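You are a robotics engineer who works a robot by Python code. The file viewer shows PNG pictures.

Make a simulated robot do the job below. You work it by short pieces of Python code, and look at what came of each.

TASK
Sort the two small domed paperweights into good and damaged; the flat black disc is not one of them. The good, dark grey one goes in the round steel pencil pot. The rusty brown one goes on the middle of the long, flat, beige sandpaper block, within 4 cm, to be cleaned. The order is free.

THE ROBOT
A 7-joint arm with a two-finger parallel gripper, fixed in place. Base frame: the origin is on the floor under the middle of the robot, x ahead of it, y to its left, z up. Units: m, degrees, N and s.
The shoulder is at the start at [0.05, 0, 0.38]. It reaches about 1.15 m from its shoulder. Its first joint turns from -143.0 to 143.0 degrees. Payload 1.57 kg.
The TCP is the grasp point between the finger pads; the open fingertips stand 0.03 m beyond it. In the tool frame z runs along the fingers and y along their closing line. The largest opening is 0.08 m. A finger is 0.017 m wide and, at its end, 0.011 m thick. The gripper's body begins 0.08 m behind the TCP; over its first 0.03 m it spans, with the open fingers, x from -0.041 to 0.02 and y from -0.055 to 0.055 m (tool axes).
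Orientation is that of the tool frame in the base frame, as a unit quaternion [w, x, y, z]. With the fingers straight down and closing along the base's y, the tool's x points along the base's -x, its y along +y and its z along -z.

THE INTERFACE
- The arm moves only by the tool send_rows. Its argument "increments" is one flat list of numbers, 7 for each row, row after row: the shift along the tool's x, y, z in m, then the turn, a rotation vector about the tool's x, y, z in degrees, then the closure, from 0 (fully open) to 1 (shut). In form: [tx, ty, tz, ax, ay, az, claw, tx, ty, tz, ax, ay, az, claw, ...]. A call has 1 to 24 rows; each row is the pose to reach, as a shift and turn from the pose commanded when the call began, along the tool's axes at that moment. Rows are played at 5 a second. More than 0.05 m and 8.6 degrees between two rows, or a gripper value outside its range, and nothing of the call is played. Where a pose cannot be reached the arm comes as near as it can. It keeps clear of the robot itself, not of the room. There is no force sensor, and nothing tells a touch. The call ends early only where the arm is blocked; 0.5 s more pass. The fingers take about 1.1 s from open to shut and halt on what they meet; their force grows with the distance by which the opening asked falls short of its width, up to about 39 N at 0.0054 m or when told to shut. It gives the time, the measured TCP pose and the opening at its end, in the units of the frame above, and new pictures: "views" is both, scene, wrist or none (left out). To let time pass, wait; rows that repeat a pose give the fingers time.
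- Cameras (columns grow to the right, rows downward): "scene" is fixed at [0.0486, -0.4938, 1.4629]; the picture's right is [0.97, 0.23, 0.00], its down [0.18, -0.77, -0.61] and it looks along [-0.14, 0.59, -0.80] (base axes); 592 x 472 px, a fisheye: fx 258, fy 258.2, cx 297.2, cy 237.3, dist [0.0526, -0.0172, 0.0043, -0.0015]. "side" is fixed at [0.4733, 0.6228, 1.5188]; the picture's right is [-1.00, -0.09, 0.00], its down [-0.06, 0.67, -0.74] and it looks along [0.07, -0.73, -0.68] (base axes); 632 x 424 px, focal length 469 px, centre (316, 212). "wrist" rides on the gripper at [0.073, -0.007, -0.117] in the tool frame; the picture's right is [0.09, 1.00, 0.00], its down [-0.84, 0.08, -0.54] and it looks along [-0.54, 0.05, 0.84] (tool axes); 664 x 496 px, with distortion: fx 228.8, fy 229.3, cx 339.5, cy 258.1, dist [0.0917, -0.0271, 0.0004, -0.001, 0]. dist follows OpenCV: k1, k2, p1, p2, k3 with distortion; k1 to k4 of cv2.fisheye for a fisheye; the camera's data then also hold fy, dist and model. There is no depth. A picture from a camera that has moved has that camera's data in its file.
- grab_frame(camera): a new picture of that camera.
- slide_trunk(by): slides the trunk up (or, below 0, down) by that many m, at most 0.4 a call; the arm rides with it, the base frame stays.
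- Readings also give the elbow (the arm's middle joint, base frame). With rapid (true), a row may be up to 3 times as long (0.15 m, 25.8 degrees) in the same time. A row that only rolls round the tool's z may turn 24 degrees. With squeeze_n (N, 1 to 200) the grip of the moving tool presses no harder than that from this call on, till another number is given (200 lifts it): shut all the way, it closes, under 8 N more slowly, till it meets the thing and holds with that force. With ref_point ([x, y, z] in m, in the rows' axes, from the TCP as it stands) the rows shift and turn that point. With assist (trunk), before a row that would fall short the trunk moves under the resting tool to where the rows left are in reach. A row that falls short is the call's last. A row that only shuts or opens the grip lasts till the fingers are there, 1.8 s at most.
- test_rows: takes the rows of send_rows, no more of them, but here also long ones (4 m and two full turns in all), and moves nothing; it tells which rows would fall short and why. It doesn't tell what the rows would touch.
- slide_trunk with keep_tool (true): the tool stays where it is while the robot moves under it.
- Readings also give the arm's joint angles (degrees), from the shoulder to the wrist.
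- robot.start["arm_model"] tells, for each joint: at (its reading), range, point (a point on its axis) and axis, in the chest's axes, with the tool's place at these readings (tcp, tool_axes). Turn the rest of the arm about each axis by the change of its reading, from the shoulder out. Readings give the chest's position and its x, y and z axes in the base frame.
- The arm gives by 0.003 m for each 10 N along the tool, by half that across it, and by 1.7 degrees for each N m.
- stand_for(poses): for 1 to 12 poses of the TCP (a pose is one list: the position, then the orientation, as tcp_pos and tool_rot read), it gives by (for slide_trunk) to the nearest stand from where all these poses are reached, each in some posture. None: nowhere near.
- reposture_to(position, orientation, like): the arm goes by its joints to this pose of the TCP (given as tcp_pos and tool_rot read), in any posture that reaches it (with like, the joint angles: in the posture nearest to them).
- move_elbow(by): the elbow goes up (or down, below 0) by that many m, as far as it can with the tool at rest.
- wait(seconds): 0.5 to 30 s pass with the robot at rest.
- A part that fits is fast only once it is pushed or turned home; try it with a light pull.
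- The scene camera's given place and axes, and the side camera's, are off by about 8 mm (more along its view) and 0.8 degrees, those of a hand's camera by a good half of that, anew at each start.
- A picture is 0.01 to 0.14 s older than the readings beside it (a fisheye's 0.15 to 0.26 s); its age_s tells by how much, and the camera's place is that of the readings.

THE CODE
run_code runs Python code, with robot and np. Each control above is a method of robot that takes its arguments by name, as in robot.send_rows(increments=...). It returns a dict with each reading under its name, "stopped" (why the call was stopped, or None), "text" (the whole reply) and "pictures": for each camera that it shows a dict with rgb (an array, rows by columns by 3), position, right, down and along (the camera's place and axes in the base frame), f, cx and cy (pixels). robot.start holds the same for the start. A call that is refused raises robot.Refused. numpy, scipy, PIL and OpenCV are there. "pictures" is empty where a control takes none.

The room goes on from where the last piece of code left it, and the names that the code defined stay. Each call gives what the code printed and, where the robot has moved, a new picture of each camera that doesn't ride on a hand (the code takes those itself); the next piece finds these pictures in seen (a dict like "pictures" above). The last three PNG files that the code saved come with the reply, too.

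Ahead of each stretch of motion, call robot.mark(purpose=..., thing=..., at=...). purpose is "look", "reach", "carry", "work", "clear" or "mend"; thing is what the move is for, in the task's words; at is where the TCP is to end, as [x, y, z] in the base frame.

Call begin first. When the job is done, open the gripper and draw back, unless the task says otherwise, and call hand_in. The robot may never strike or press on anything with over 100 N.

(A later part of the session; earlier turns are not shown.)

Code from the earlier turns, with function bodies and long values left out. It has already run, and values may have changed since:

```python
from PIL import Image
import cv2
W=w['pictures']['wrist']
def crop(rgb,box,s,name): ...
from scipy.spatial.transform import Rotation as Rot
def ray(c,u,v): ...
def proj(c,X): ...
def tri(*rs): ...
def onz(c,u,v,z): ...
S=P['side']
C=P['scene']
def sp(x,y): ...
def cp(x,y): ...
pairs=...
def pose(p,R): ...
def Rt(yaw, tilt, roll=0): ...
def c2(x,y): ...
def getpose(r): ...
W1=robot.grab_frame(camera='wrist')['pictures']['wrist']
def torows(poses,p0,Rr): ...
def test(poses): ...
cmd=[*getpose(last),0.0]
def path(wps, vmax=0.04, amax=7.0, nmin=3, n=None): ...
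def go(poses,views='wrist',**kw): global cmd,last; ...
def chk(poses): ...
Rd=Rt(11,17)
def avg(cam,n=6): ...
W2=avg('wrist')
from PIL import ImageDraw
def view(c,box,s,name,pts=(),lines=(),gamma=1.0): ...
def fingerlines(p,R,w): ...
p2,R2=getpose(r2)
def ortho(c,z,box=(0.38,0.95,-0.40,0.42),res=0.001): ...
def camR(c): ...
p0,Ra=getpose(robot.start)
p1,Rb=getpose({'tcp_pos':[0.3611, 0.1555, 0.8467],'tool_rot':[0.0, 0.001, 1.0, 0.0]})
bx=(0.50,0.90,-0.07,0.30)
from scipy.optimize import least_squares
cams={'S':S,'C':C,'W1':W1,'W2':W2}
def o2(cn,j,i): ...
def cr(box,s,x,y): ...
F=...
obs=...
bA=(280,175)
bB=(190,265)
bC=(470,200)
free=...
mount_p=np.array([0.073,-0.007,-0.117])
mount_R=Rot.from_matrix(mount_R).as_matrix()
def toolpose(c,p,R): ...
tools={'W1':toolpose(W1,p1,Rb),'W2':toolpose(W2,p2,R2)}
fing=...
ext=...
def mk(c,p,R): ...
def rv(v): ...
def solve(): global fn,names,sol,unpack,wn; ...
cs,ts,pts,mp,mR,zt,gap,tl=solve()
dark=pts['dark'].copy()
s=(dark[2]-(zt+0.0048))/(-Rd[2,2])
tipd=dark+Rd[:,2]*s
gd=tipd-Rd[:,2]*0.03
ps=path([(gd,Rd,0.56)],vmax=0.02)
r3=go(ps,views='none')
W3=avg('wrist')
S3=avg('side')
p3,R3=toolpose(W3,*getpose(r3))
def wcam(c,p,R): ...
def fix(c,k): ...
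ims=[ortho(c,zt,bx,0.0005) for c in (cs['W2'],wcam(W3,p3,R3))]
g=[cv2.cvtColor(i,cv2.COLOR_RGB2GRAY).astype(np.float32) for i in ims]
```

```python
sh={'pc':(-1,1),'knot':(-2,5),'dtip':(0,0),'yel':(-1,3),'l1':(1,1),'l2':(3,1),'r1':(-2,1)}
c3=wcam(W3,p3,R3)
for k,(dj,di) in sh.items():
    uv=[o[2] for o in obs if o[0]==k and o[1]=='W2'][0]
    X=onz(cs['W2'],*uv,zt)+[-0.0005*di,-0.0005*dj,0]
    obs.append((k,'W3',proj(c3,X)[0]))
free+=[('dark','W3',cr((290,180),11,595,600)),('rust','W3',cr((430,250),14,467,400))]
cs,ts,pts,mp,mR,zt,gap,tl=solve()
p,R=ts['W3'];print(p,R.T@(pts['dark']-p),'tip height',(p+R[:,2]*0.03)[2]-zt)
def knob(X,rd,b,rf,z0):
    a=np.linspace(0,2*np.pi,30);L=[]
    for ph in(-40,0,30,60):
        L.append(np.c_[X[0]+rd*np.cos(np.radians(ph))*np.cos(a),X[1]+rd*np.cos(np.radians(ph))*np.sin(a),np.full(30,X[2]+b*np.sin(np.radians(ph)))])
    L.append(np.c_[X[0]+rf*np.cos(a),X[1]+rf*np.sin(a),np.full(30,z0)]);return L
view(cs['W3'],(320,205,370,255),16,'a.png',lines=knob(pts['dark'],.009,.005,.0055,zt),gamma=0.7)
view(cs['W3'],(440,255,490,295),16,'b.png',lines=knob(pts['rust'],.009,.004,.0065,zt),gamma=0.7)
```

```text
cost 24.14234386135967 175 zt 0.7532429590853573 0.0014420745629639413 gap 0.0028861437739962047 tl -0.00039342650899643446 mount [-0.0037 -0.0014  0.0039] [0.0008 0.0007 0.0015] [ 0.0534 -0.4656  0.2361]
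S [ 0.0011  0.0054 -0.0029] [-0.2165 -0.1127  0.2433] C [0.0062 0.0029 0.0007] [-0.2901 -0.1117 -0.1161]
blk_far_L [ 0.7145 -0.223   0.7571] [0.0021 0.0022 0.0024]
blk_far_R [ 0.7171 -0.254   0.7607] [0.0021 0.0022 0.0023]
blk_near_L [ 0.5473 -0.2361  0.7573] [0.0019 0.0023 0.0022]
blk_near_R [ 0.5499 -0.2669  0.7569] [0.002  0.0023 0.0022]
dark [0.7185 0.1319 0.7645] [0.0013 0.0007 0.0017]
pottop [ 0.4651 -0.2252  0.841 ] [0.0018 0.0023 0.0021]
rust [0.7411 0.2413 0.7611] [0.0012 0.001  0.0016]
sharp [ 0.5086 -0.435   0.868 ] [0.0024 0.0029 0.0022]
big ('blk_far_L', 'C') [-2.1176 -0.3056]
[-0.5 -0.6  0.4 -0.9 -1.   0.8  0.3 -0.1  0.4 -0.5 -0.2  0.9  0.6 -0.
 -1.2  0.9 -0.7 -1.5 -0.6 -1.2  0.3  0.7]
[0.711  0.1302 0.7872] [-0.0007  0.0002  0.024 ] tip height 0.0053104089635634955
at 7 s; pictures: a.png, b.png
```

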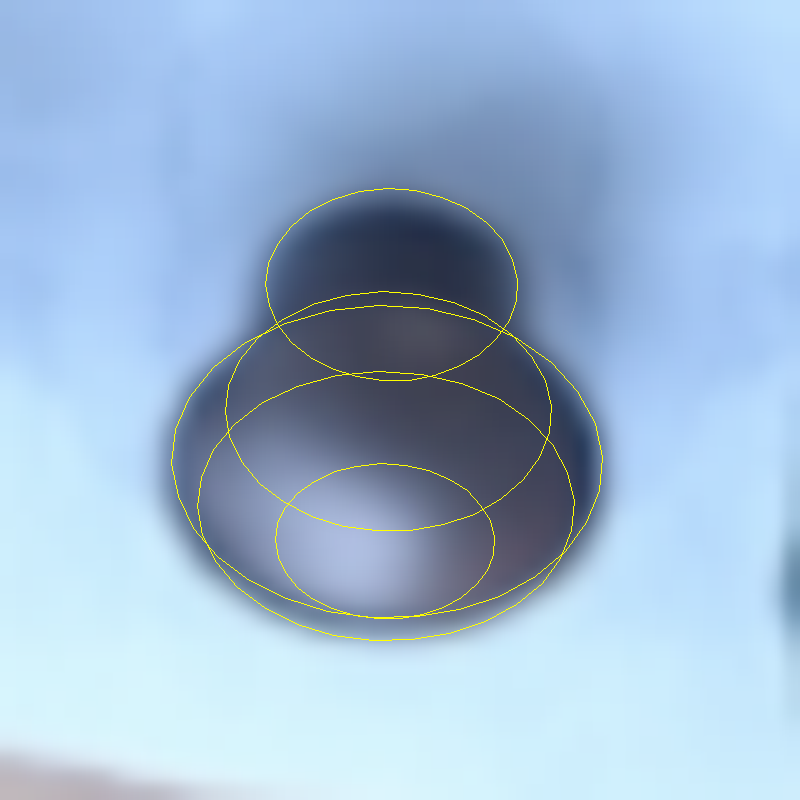

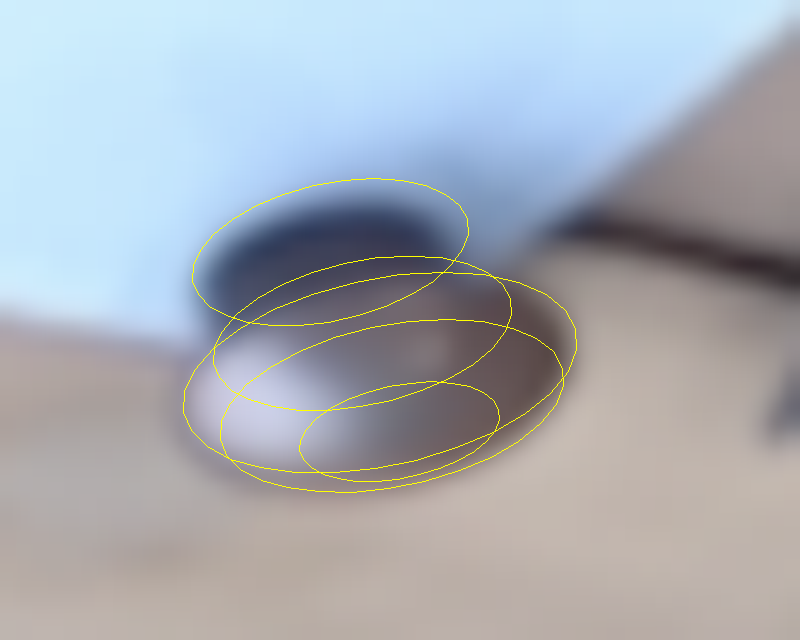

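```python
robot.mark(purpose='reach',thing='dark grey paperweight',at=list(map(float,gd)))
r4=go([(cmd[0],cmd[1],1.0)],views='none',squeeze_n=15)
W4=avg('wrist',3)
view(W4,(290,180,400,270),9,'a.png',gamma=0.7)
ct=mk(W2,mp,mR)
def onx(u,v,x):
    o,d=ray(ct,u/2-.25,v/2-.25);return o+d*(x-o[0])/d[0]
for nm,uv in [('R tip in',(746,441)),('R step in',(797,497)),('R step out',(816,504)),('R mid',(848,570)),('R base out',(915,702)),('R carrier',(935,708)),('L step in',(586,478)),('L step out',(569,485)),('L mid',(535,570)),('L base',(492,672)),('L carrier',(472,678))]:
    print(nm,onx(*uv,0.0085),onx(*uv,0.011))
pt=pts['pottop'];a=np.linspace(0,2*np.pi,60)
circ=lambda c,r,z:np.c_[c[0]+r*np.cos(a),c[1]+r*np.sin(a),np.full(60,z)]
L=[circ(pt,.037,pt[2]),circ(pt,.033,pt[2]),circ(pt,.037,zt)]
view(fix(S,'S'),(325,160,390,228),14,'b.png',lines=L,gamma=0.7)
view(fix(C,'C'),(430,300,490,356),15,'c.png',lines=L,gamma=0.7)
```

```text
time: 8.5
tcp_pos: [0.7108, 0.1297, 0.7861]
tool_rot: [0.145, -0.095, 0.985, 0.013]
gripper_width: 0.018
joint angles: [-17.9, 13.2, 3.7, 6.9, -6.0, 31.9, -0.1]
elbow: [0.4017, 0.0713, 1.002]
joints allow a turn about the tool's z of: [170.0, -170.0]
trunk travel left (down, up): [-0.21, 0.0]
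chest position: [0.0021, 0.0008, 0.5734]
chest axes: [[1.0, 0.0, -0.0023], [0.0, 1.0, -0.0016], [0.0023, 0.0016, 1.0]]
err [-0.0008 -0.0009 -0.001 ] [ 0.1059  0.2622 -0.0337] stopped None
R tip in [0.0085 0.0189 0.0289] [0.011  0.0177 0.0231]
R step in [ 0.0085  0.0286 -0.006 ] [ 0.011   0.0271 -0.0104]
R step out [ 0.0085  0.033  -0.009 ] [ 0.011   0.0313 -0.0132]
R mid [ 0.0085  0.0332 -0.0359] [ 0.011   0.0315 -0.0391]
R base out [ 0.0085  0.0336 -0.0674] [ 0.011   0.0319 -0.0693]
R carrier [ 0.0085  0.0363 -0.0682] [ 0.011   0.0345 -0.07  ]
L step in [ 0.0085 -0.0284 -0.0046] [ 0.011  -0.0276 -0.0091]
L step out [ 0.0085 -0.032  -0.009 ] [ 0.011  -0.031  -0.0133]
L mid [ 0.0085 -0.0317 -0.043 ] [ 0.011  -0.0307 -0.0459]
L base [ 0.0085 -0.0316 -0.0667] [ 0.011  -0.0307 -0.0686]
L carrier [ 0.0085 -0.0341 -0.0679] [ 0.011  -0.033  -0.0697]
at 9 s; pictures: scene, side, a.png, b.png, c.png
```

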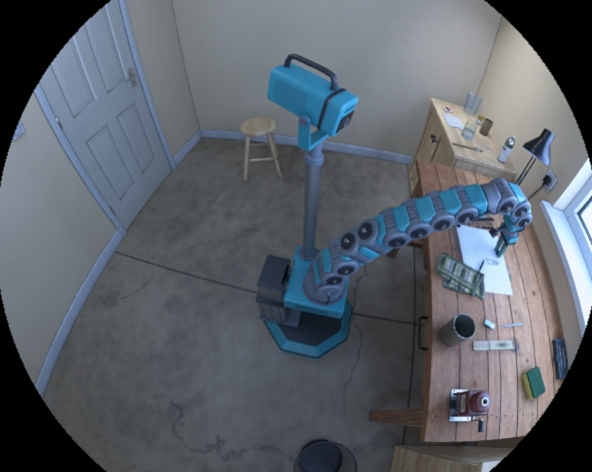

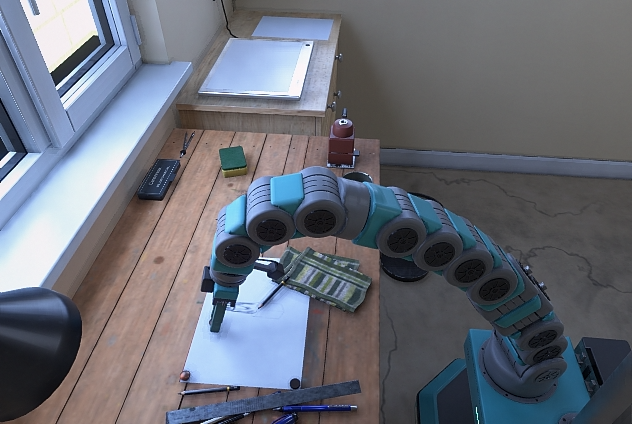

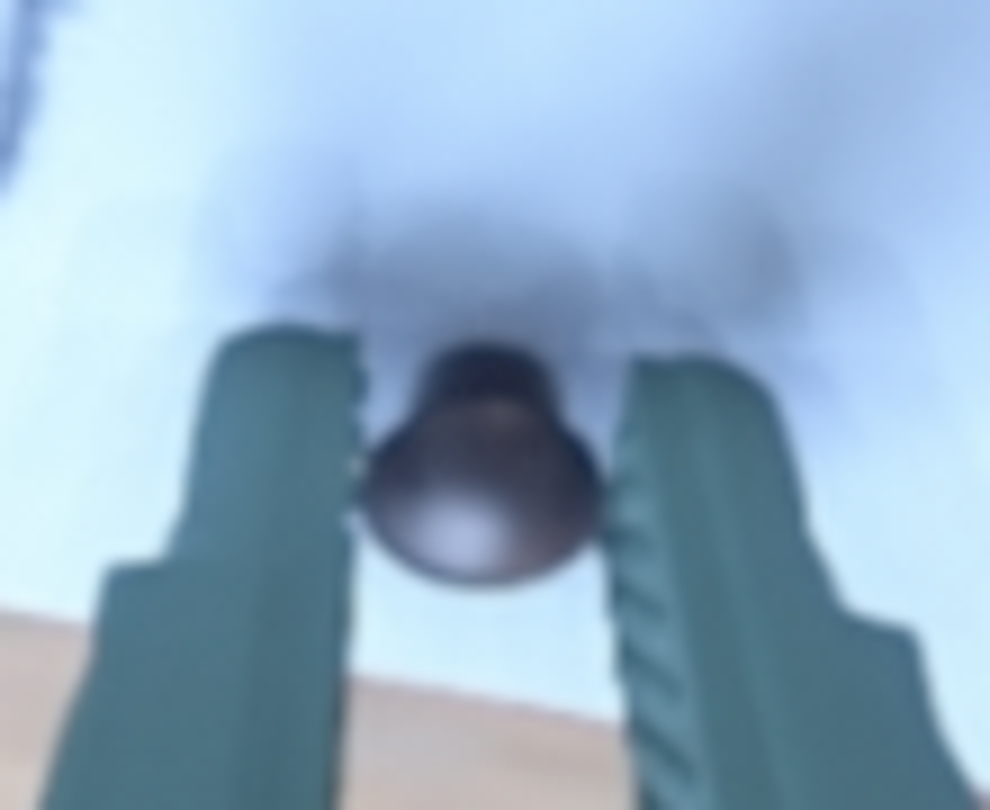

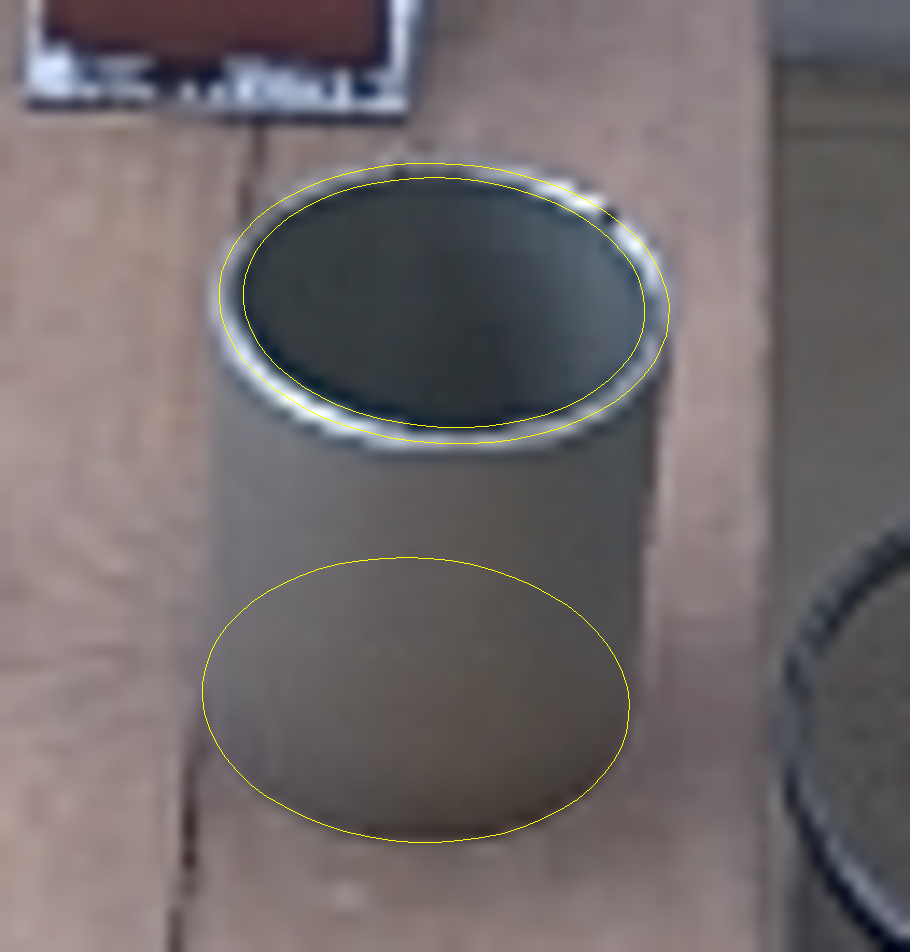

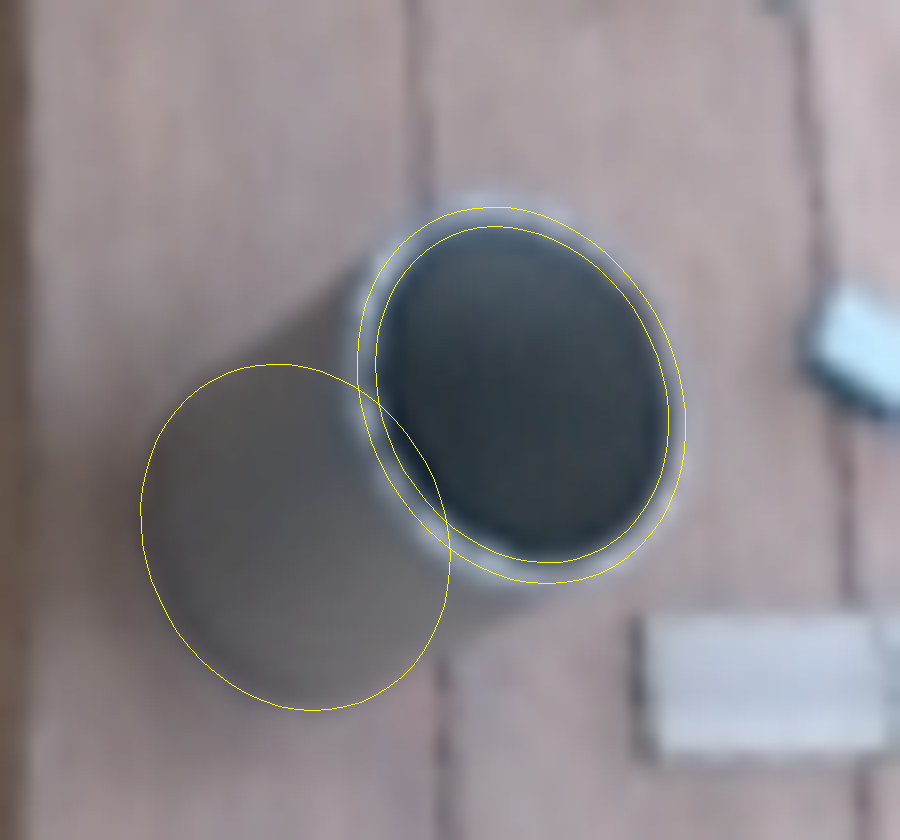

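```python
pot=pts['pottop'].copy()
def potpose(tipz,tilt,yaw=-28,off=(0,0)):
    R=Rt(yaw,tilt)
    zc=max(tipz,(pot[2]+tipz+0.036)/2) if tipz+0.036<pot[2] else max(tipz,min(pot[2],tipz+0.018))
    c=np.array([pot[0]+off[0],pot[1]+off[1],zc])   # point of the finger axis kept on the pot's axis
    tipp=c+R[:,2]*(zc-tipz)/(-R[2,2])
    return tipp-R[:,2]*0.03,R
for tz in (0.866,0.85,0.83,0.81,0.79,0.765):
    o=[]
    for t in (0,2,4,6,8,10,12):
        p,R=potpose(tz,t)
        o.append((t,'every' in chk([(np.array([0.69,0.12,0.84]),Rt(11,17),1),(np.array([0.55,-0.08,0.88]),Rt(-10,16),1),(*potpose(0.866,13),1),(p,R,1)])))
    print(tz,o)
```

```text
0.866 [(0, False), (2, False), (4, True), (6, True), (8, True), (10, True), (12, True)]
0.85 [(0, False), (2, True), (4, True), (6, True), (8, True), (10, True), (12, True)]
0.83 [(0, True), (2, True), (4, True), (6, True), (8, True), (10, True), (12, True)]
0.81 [(0, True), (2, True), (4, True), (6, True), (8, True), (10, True), (12, True)]
0.79 [(0, True), (2, True), (4, True), (6, True), (8, True), (10, True), (12, True)]
0.765 [(0, True), (2, True), (4, True), (6, True), (8, True), (10, True), (12, True)]
at 9 s; pictures: scene, side
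```

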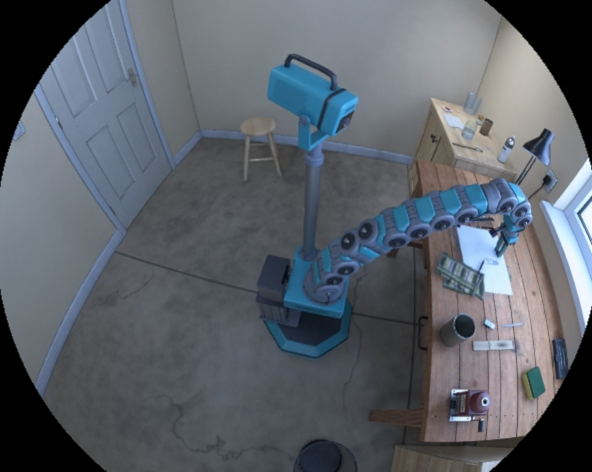

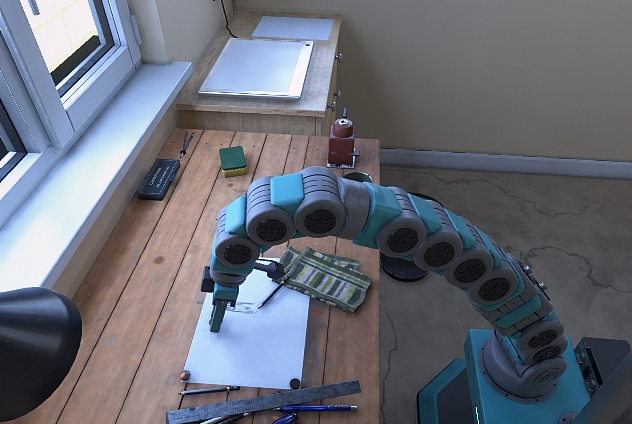

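```python
pa,Ra_=potpose(0.866,6)
ps=path([(gd+[-0.004,-0.002,0.04],Rd,1),(np.array([0.62,-0.02,0.878]),Rt(-2,15),1),(np.array([0.505,-0.165,0.897]),Rt(-20,9),1),(pa,Ra_,1)])
print(len(ps),chk(ps))
for p,R,c in ps:print(p)
if 'every' in chk(ps):
    robot.mark(purpose='carry',thing='dark grey paperweight',at=list(map(float,pa)))
    r5=go(ps,views='none')
    W5=avg('wrist');S5=avg('side');C5=avg('scene')
    p5,R5=toolpose(W5,*getpose(r5));print(p5)
    L=[circ(pot,.037,pot[2]),circ(pot,.033,pot[2]),circ(pot,.033,zt+.003)]
    view(wcam(W5,p5,R5),(240,100,450,300),5,'a.png',lines=L,gamma=0.6)
    Image.fromarray(W5['rgb']).resize((1328,992),Image.LANCZOS).save('w5.png')
    view(fix(C5,'C'),(430,280,500,356),12,'c.png',lines=L+fingerlines(p5,R5,0.021),gamma=0.7)
```

```text
15 every row is in reach
[0.7112 0.1305 0.797 ]
[0.7085 0.1291 0.8232]
[0.7    0.1188 0.8411]
[0.6842 0.0914 0.8543]
[0.6637 0.0541 0.8643]
[0.6413 0.0143 0.872 ]
[ 0.6197 -0.0205  0.8781]
[ 0.5982 -0.05    0.8837]
[ 0.5751 -0.079   0.8888]
[ 0.5512 -0.1077  0.8931]
[ 0.5273 -0.1366  0.896 ]
[ 0.5042 -0.166   0.897 ]
[ 0.4821 -0.196   0.8968]
[ 0.4673 -0.2168  0.8962]
[ 0.4624 -0.2237  0.8958]
time: 12.1
tcp_pos: [0.4619, -0.2228, 0.8946]
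tool_rot: [0.051, 0.241, 0.969, -0.011]
gripper_width: 0.018
joint angles: [10.1, 5.1, 7.7, 9.8, -18.3, 39.3, 3.3]
elbow: [0.2261, -0.1142, 1.0919]
joints allow a turn about the tool's z of: [170.0, -170.0]
trunk travel left (down, up): [-0.21, 0.0]
chest position: [0.0005, 0.0001, 0.5743]
chest axes: [[1.0, 0.0002, -0.0009], [-0.0002, 1.0, 0.0], [0.0009, 0.0, 1.0]]
err [-0.0005  0.0009 -0.0012] [-0.194   0.0211 -0.0565] stopped None
[ 0.4621 -0.2237  0.8951]
at 12 s; pictures: scene, side, a.png, w5.png, c.png
```

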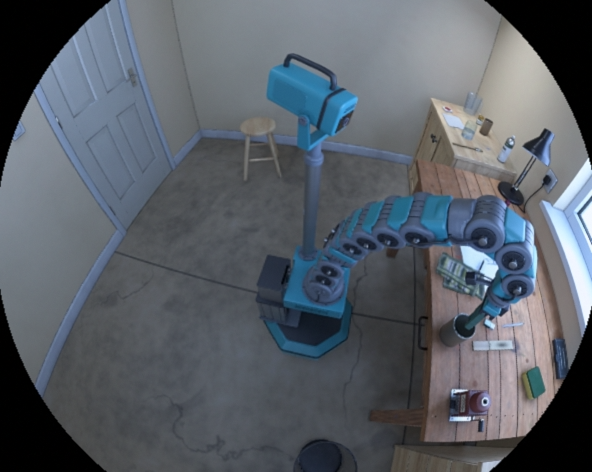

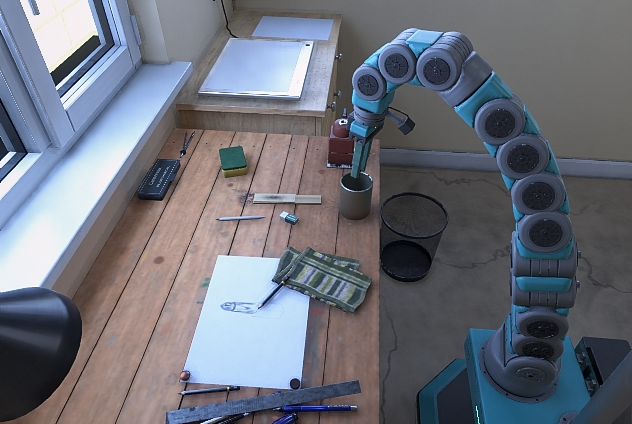

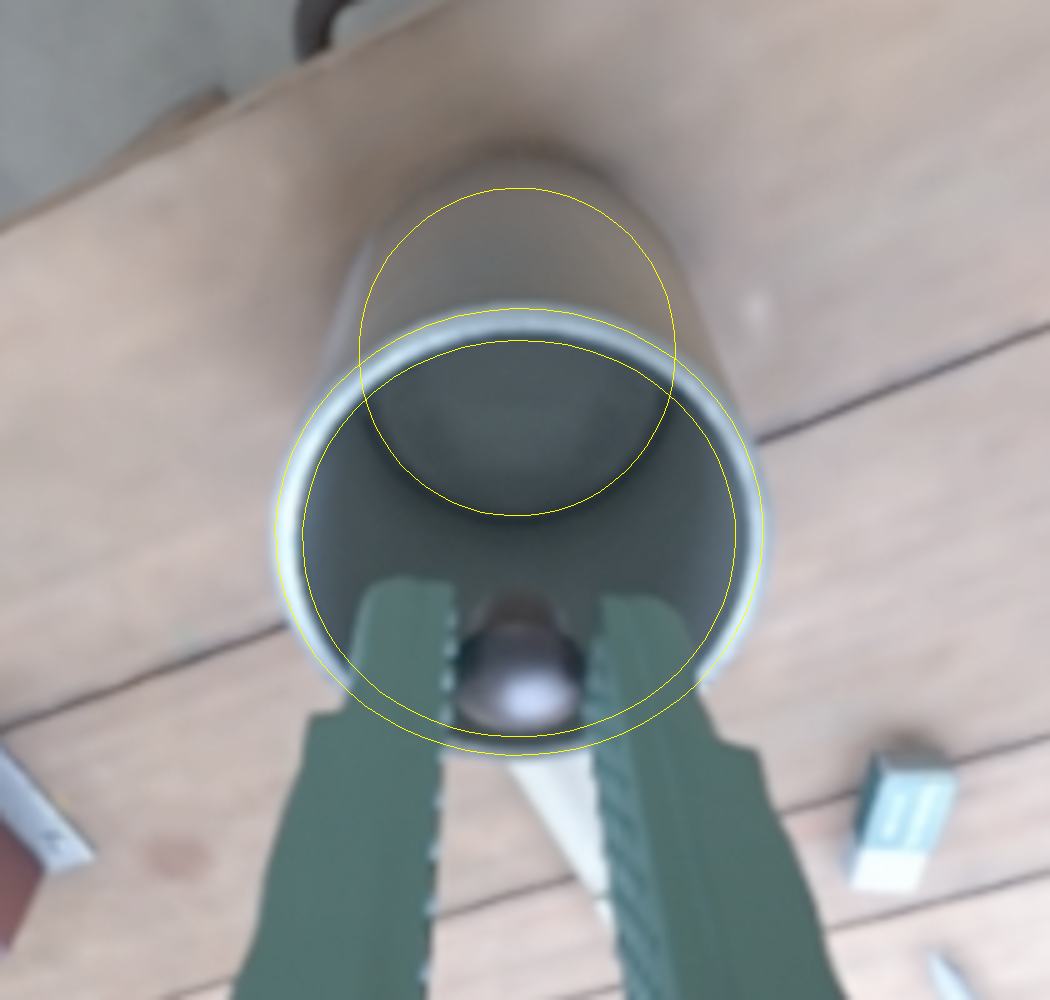

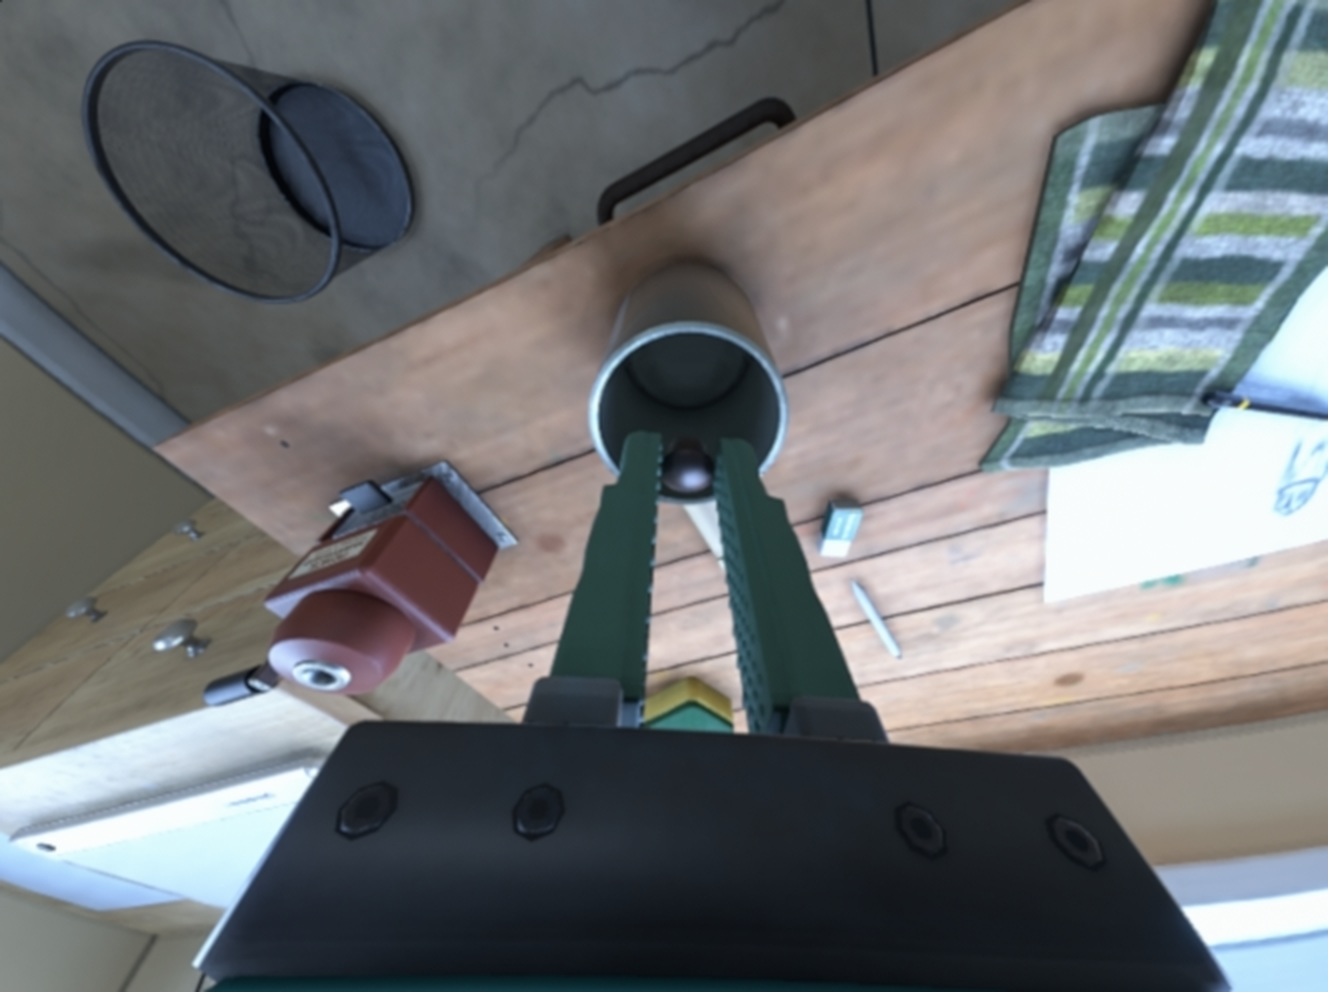

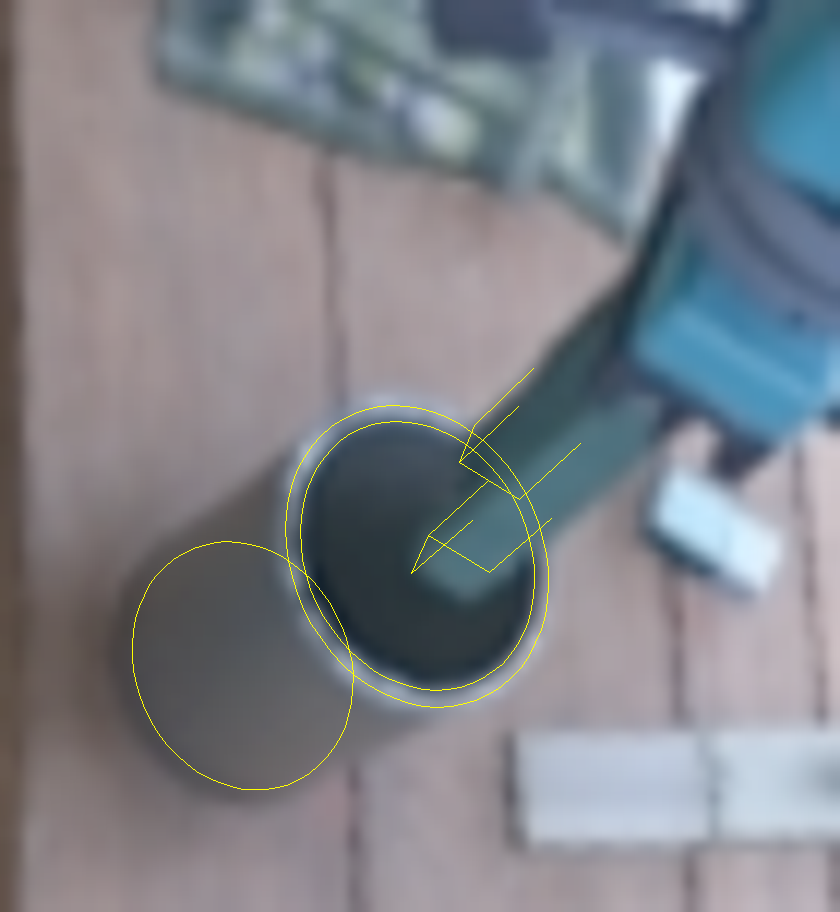

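```python
pb,Rb_=potpose(0.7638,4)
ps=path([(*potpose(0.82,4.5),1),(pb,Rb_,1)],vmax=0.02)
print(len(ps),chk(ps),pb)
robot.mark(purpose='carry',thing='dark grey paperweight',at=list(map(float,pb)))
r6=go(ps,views='none')
W6=avg('wrist',3);p6,R6=toolpose(W6,*getpose(r6));print(p6)
view(wcam(W6,p6,R6),(180,130,510,400),4,'a.png',lines=[circ(pot,.0375,pot[2]),circ(pot,.034,pot[2])],gamma=0.6)
```

```text
8 every row is in reach [ 0.4668 -0.226   0.7937]
time: 14.6
tcp_pos: [0.4666, -0.2269, 0.7928]
tool_rot: [0.034, 0.241, 0.97, -0.009]
gripper_width: 0.018
joint angles: [12.9, 3.8, 9.3, 16.6, -19.2, 32.4, 7.4]
elbow: [0.2242, -0.1301, 1.0648]
joints allow a turn about the tool's z of: [180.0, -190.0]
trunk travel left (down, up): [-0.21, 0.0]
chest position: [0.0004, 0.0, 0.5743]
chest axes: [[1.0, 0.0, -0.001], [0.0, 1.0, 0.0], [0.001, 0.0, 1.0]]
err [-0.0002 -0.0009 -0.0009] [ 0.0548 -0.0303 -0.0963] stopped None
[ 0.4663 -0.2265  0.7929]
at 15 s; pictures: scene, side, a.png
```

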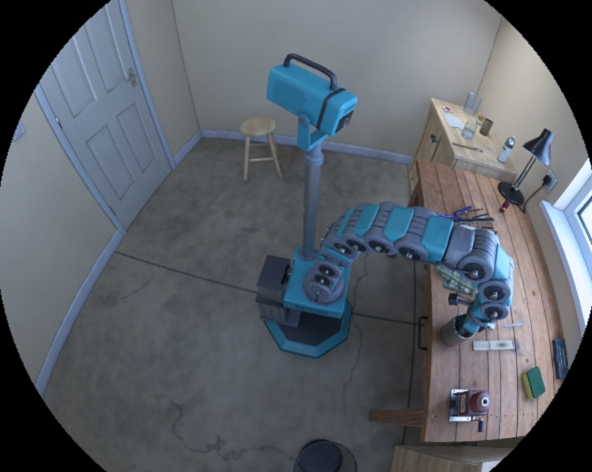

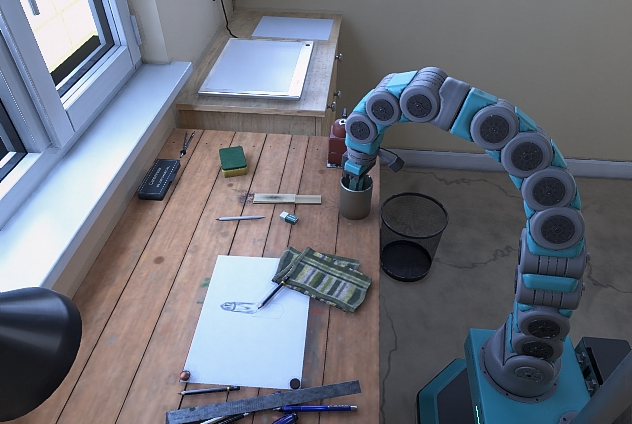

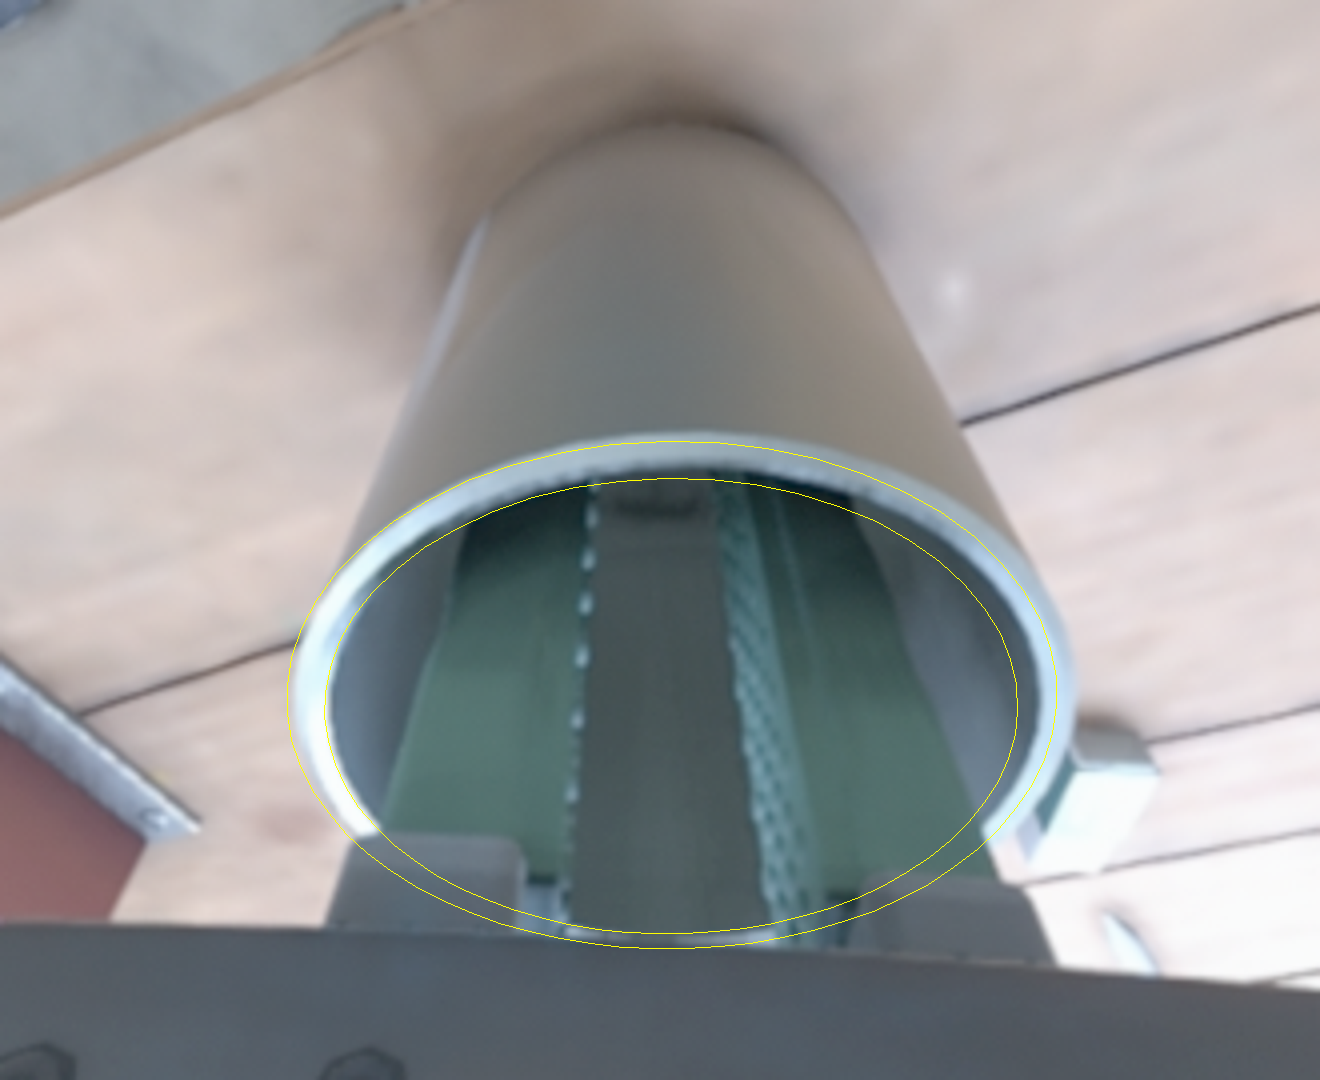

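```python
pa,Ra_=potpose(0.866,7)
robot.mark(purpose='clear',thing='dark grey paperweight',at=list(map(float,pa)))
go([(cmd[0],cmd[1],0.69)],views='none')
ps=path([(*potpose(0.82,4.5),0.69),(pa,Ra_,0.69)],vmax=0.03)
print(len(ps),chk(ps))
r7=go(ps,views='none')
W7=avg('wrist');p7,R7=toolpose(W7,*getpose(r7))
view(wcam(W7,p7,R7),(280,130,410,270),7,'a.png',gamma=0.55)
```

```text
time: 15.4
tcp_pos: [0.4649, -0.226, 0.7928]
tool_rot: [0.034, 0.241, 0.97, -0.009]
gripper_width: 0.025
joint angles: [12.9, 3.7, 9.3, 16.6, -19.2, 32.4, 7.5]
elbow: [0.2242, -0.1301, 1.0648]
joints allow a turn about the tool's z of: [180.0, -190.0]
trunk travel left (down, up): [-0.21, 0.0]
chest position: [0.0004, 0.0, 0.5743]
chest axes: [[1.0, 0.0, -0.0009], [0.0, 1.0, 0.0], [0.0009, 0.0, 1.0]]
err [-0.0019  0.     -0.0009] [ 0.0548 -0.0303 -0.0963] stopped None
6 every row is in reach
time: 17.0
tcp_pos: [0.4617, -0.2227, 0.8937]
tool_rot: [0.058, 0.241, 0.969, -0.015]
gripper_width: 0.025
joint angles: [10.5, 4.7, 7.5, 10.2, -18.0, 38.7, 3.6]
elbow: [0.2208, -0.1147, 1.091]
joints allow a turn about the tool's z of: [170.0, -170.0]
trunk travel left (down, up): [-0.21, 0.0]
chest position: [0.0005, 0.0, 0.5743]
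chest axes: [[1.0, 0.0, -0.001], [0.0, 1.0, -0.0001], [0.001, 0.0001, 1.0]]
err [-0.0002  0.0007 -0.0021] [ 0.0557  0.1333 -0.0701] stopped None
at 17 s; pictures: scene, side, a.png
```

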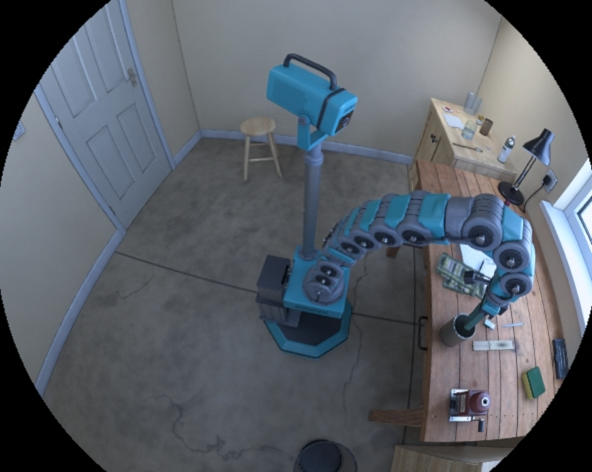

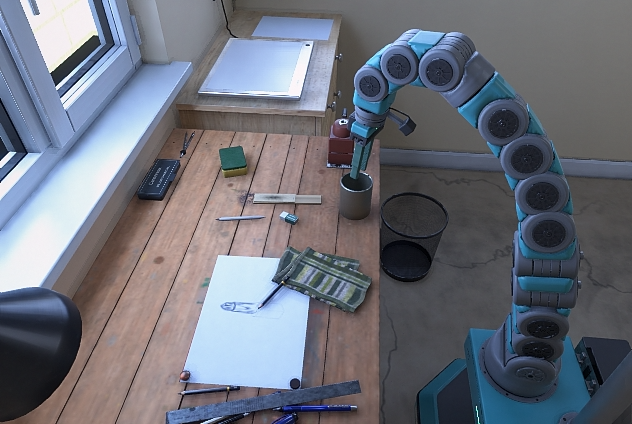

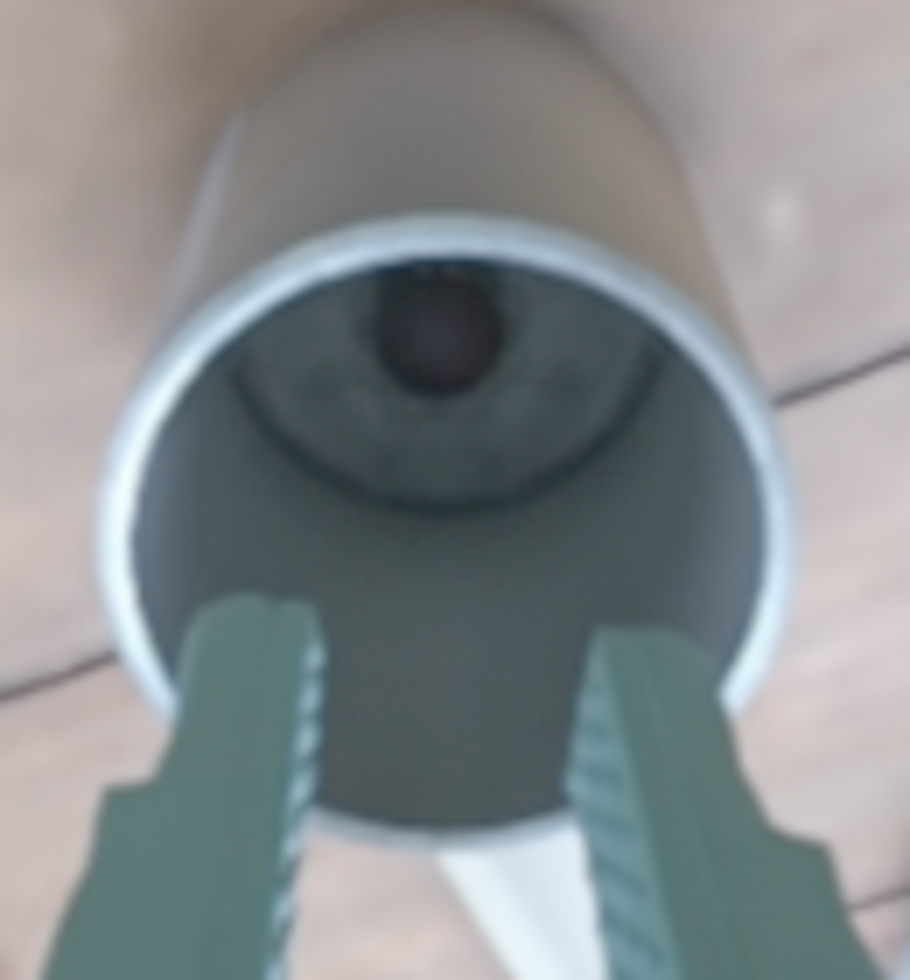

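```python
bx2=(0.62,0.78,0.20,0.32)
rust=pts['rust']
ims=[]
for c in (cs['S'],cs['W2'],cs['W3']):
    im=Image.fromarray(ortho(c,zt+0.0037,bx2,0.00025));d=ImageDraw.Draw(im)
    for y in np.arange(0.20,0.32,0.01):d.line([((0.31975-y)/0.00025,0),((0.31975-y)/0.00025,15)],fill=(255,0,0))
    x,y=(0.31975-rust[1])/0.00025,(0.77975-rust[0])/0.00025
    d.ellipse([x-36,y-36,x+36,y+36],outline=(255,255,0))
    Rr=Rt(11,0)
    for sg in(-1,1):
        q=[rust+Rr@np.array([xx,sg*yy,0]) for xx,yy in[(.0085,.012),(.0085,.023),(-.0085,.023),(-.0085,.012),(.0085,.012)]]
        d.line([((0.31975-v[1])/0.00025,(0.77975-v[0])/0.00025) for v in q],fill=(0,255,0))
    ims.append(np.array(im))
Image.fromarray(np.hstack(ims)).save('o.png')
def grasp(X,R,h):
    s=(X[2]-(zt+h))/(-R[2,2]);return X+R[:,2]*(s-0.03)
for yaw in (5,11,19):
    o=[]
    for t in (16,17,18,19,20,21,22,24):
        R=Rt(yaw,t);g=grasp(rust,R,0.004)
        o.append((t,'every' in chk([(np.array([0.6,0.0,0.88]),Rt(0,17),1),(g-R[:,2]*0.04,R,1),(g,R,1),(g+[-0.005,-0.002,0.04],R,1)])))
    print(yaw,o)
```

```text
5 [(16, False), (17, False), (18, False), (19, False), (20, False), (21, True), (22, True), (24, True)]
11 [(16, False), (17, False), (18, False), (19, False), (20, True), (21, True), (22, True), (24, True)]
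19 [(16, False), (17, False), (18, False), (19, False), (20, True), (21, True), (22, True), (24, True)]
at 17 s; pictures: scene, side, o.png
```

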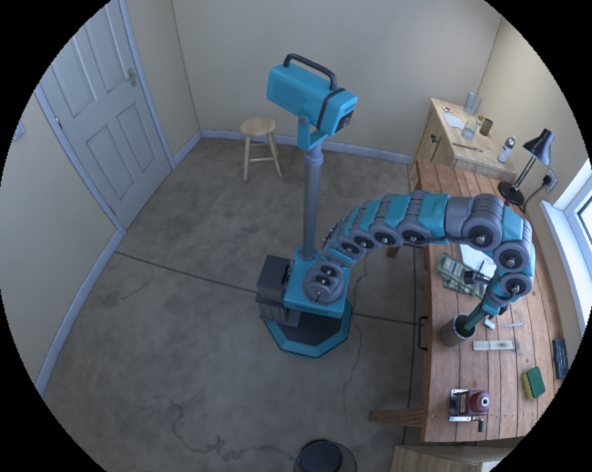

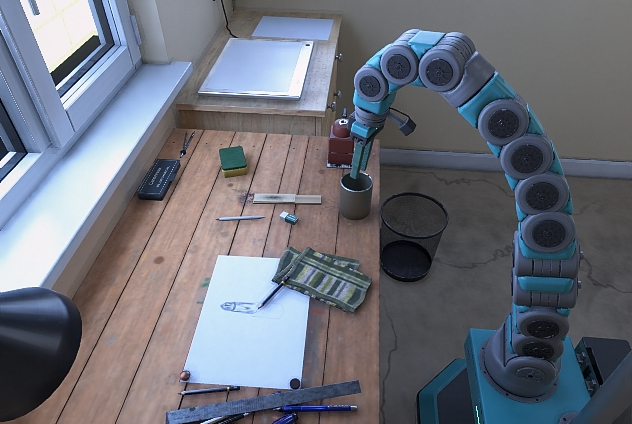

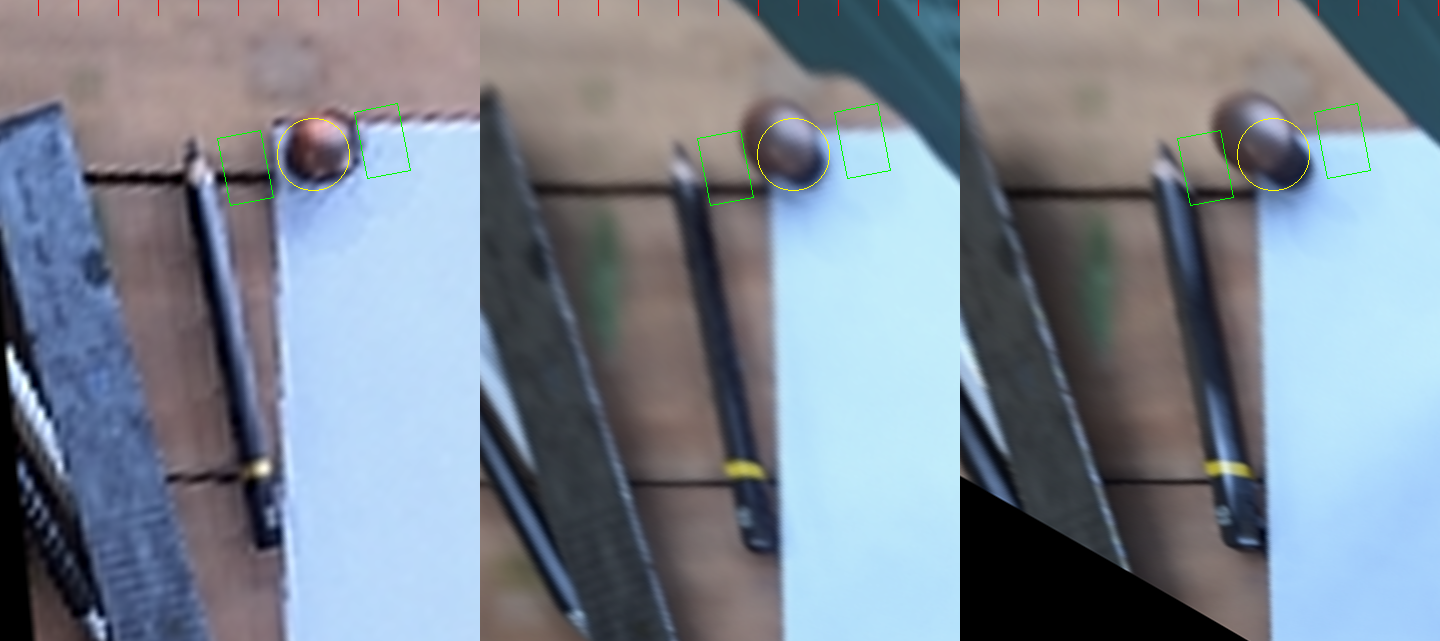

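```python
Rr=Rt(11,20.3)
gr=grasp(rust,Rr,0.004)
pre=gr-Rr[:,2]*0.033
ps=path([(np.array([0.51,-0.14,0.896]),Rt(-19,11),0.69),(np.array([0.62,0.06,0.878]),Rt(0,18),0.69),(np.array([0.695,0.205,0.845]),Rt(9.5,20.3),0.69),(pre,Rr,0.69)],vmax=0.042)
print(len(ps),chk(ps),gr,pre)
if 'every' in chk(ps):
    robot.mark(purpose='reach',thing='rusty brown paperweight',at=list(map(float,pre)))
    r8=go(ps,views='none')
    W8=avg('wrist');S8=avg('side')
    p8,R8=toolpose(W8,*getpose(r8));print(p8)
    view(wcam(W8,p8,R8),(295,160,405,260),10,'a.png',pts=[rust],lines=fingerlines(p8,R8,r8['gripper_width']+gap),gamma=0.7)
    view(fix(S8,'S'),(160,335,230,405),13,'b.png',pts=[rust],lines=fingerlines(p8,R8,r8['gripper_width']+gap),gamma=0.7)
    Image.fromarray(np.hstack([ortho(c,zt,bx,0.0005) for c in (cs['W3'],wcam(W8,p8,R8))])).save('o.png')
```

```text
15 every row is in reach [0.7323 0.2396 0.7854] [0.721  0.2374 0.8163]
time: 21.2
tcp_pos: [0.7214, 0.2366, 0.8152]
tool_rot: [0.176, -0.095, 0.98, 0.018]
gripper_width: 0.025
joint angles: [-13.4, 16.8, -3.8, 0.4, 2.0, 35.8, 10.0]
elbow: [0.4231, 0.1355, 0.9757]
joints allow a turn about the tool's z of: [170.0, -180.0]
trunk travel left (down, up): [-0.21, 0.0]
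chest position: [0.0016, 0.0009, 0.5742]
chest axes: [[1.0, 0.0, -0.0024], [0.0, 1.0, -0.002], [0.0024, 0.002, 1.0]]
err [ 0.0004 -0.0008 -0.0011] [-0.131  -0.0728 -0.0503] stopped None
[0.7219 0.2361 0.8145]
at 21 s; pictures: scene, side, a.png, b.png, o.png
```

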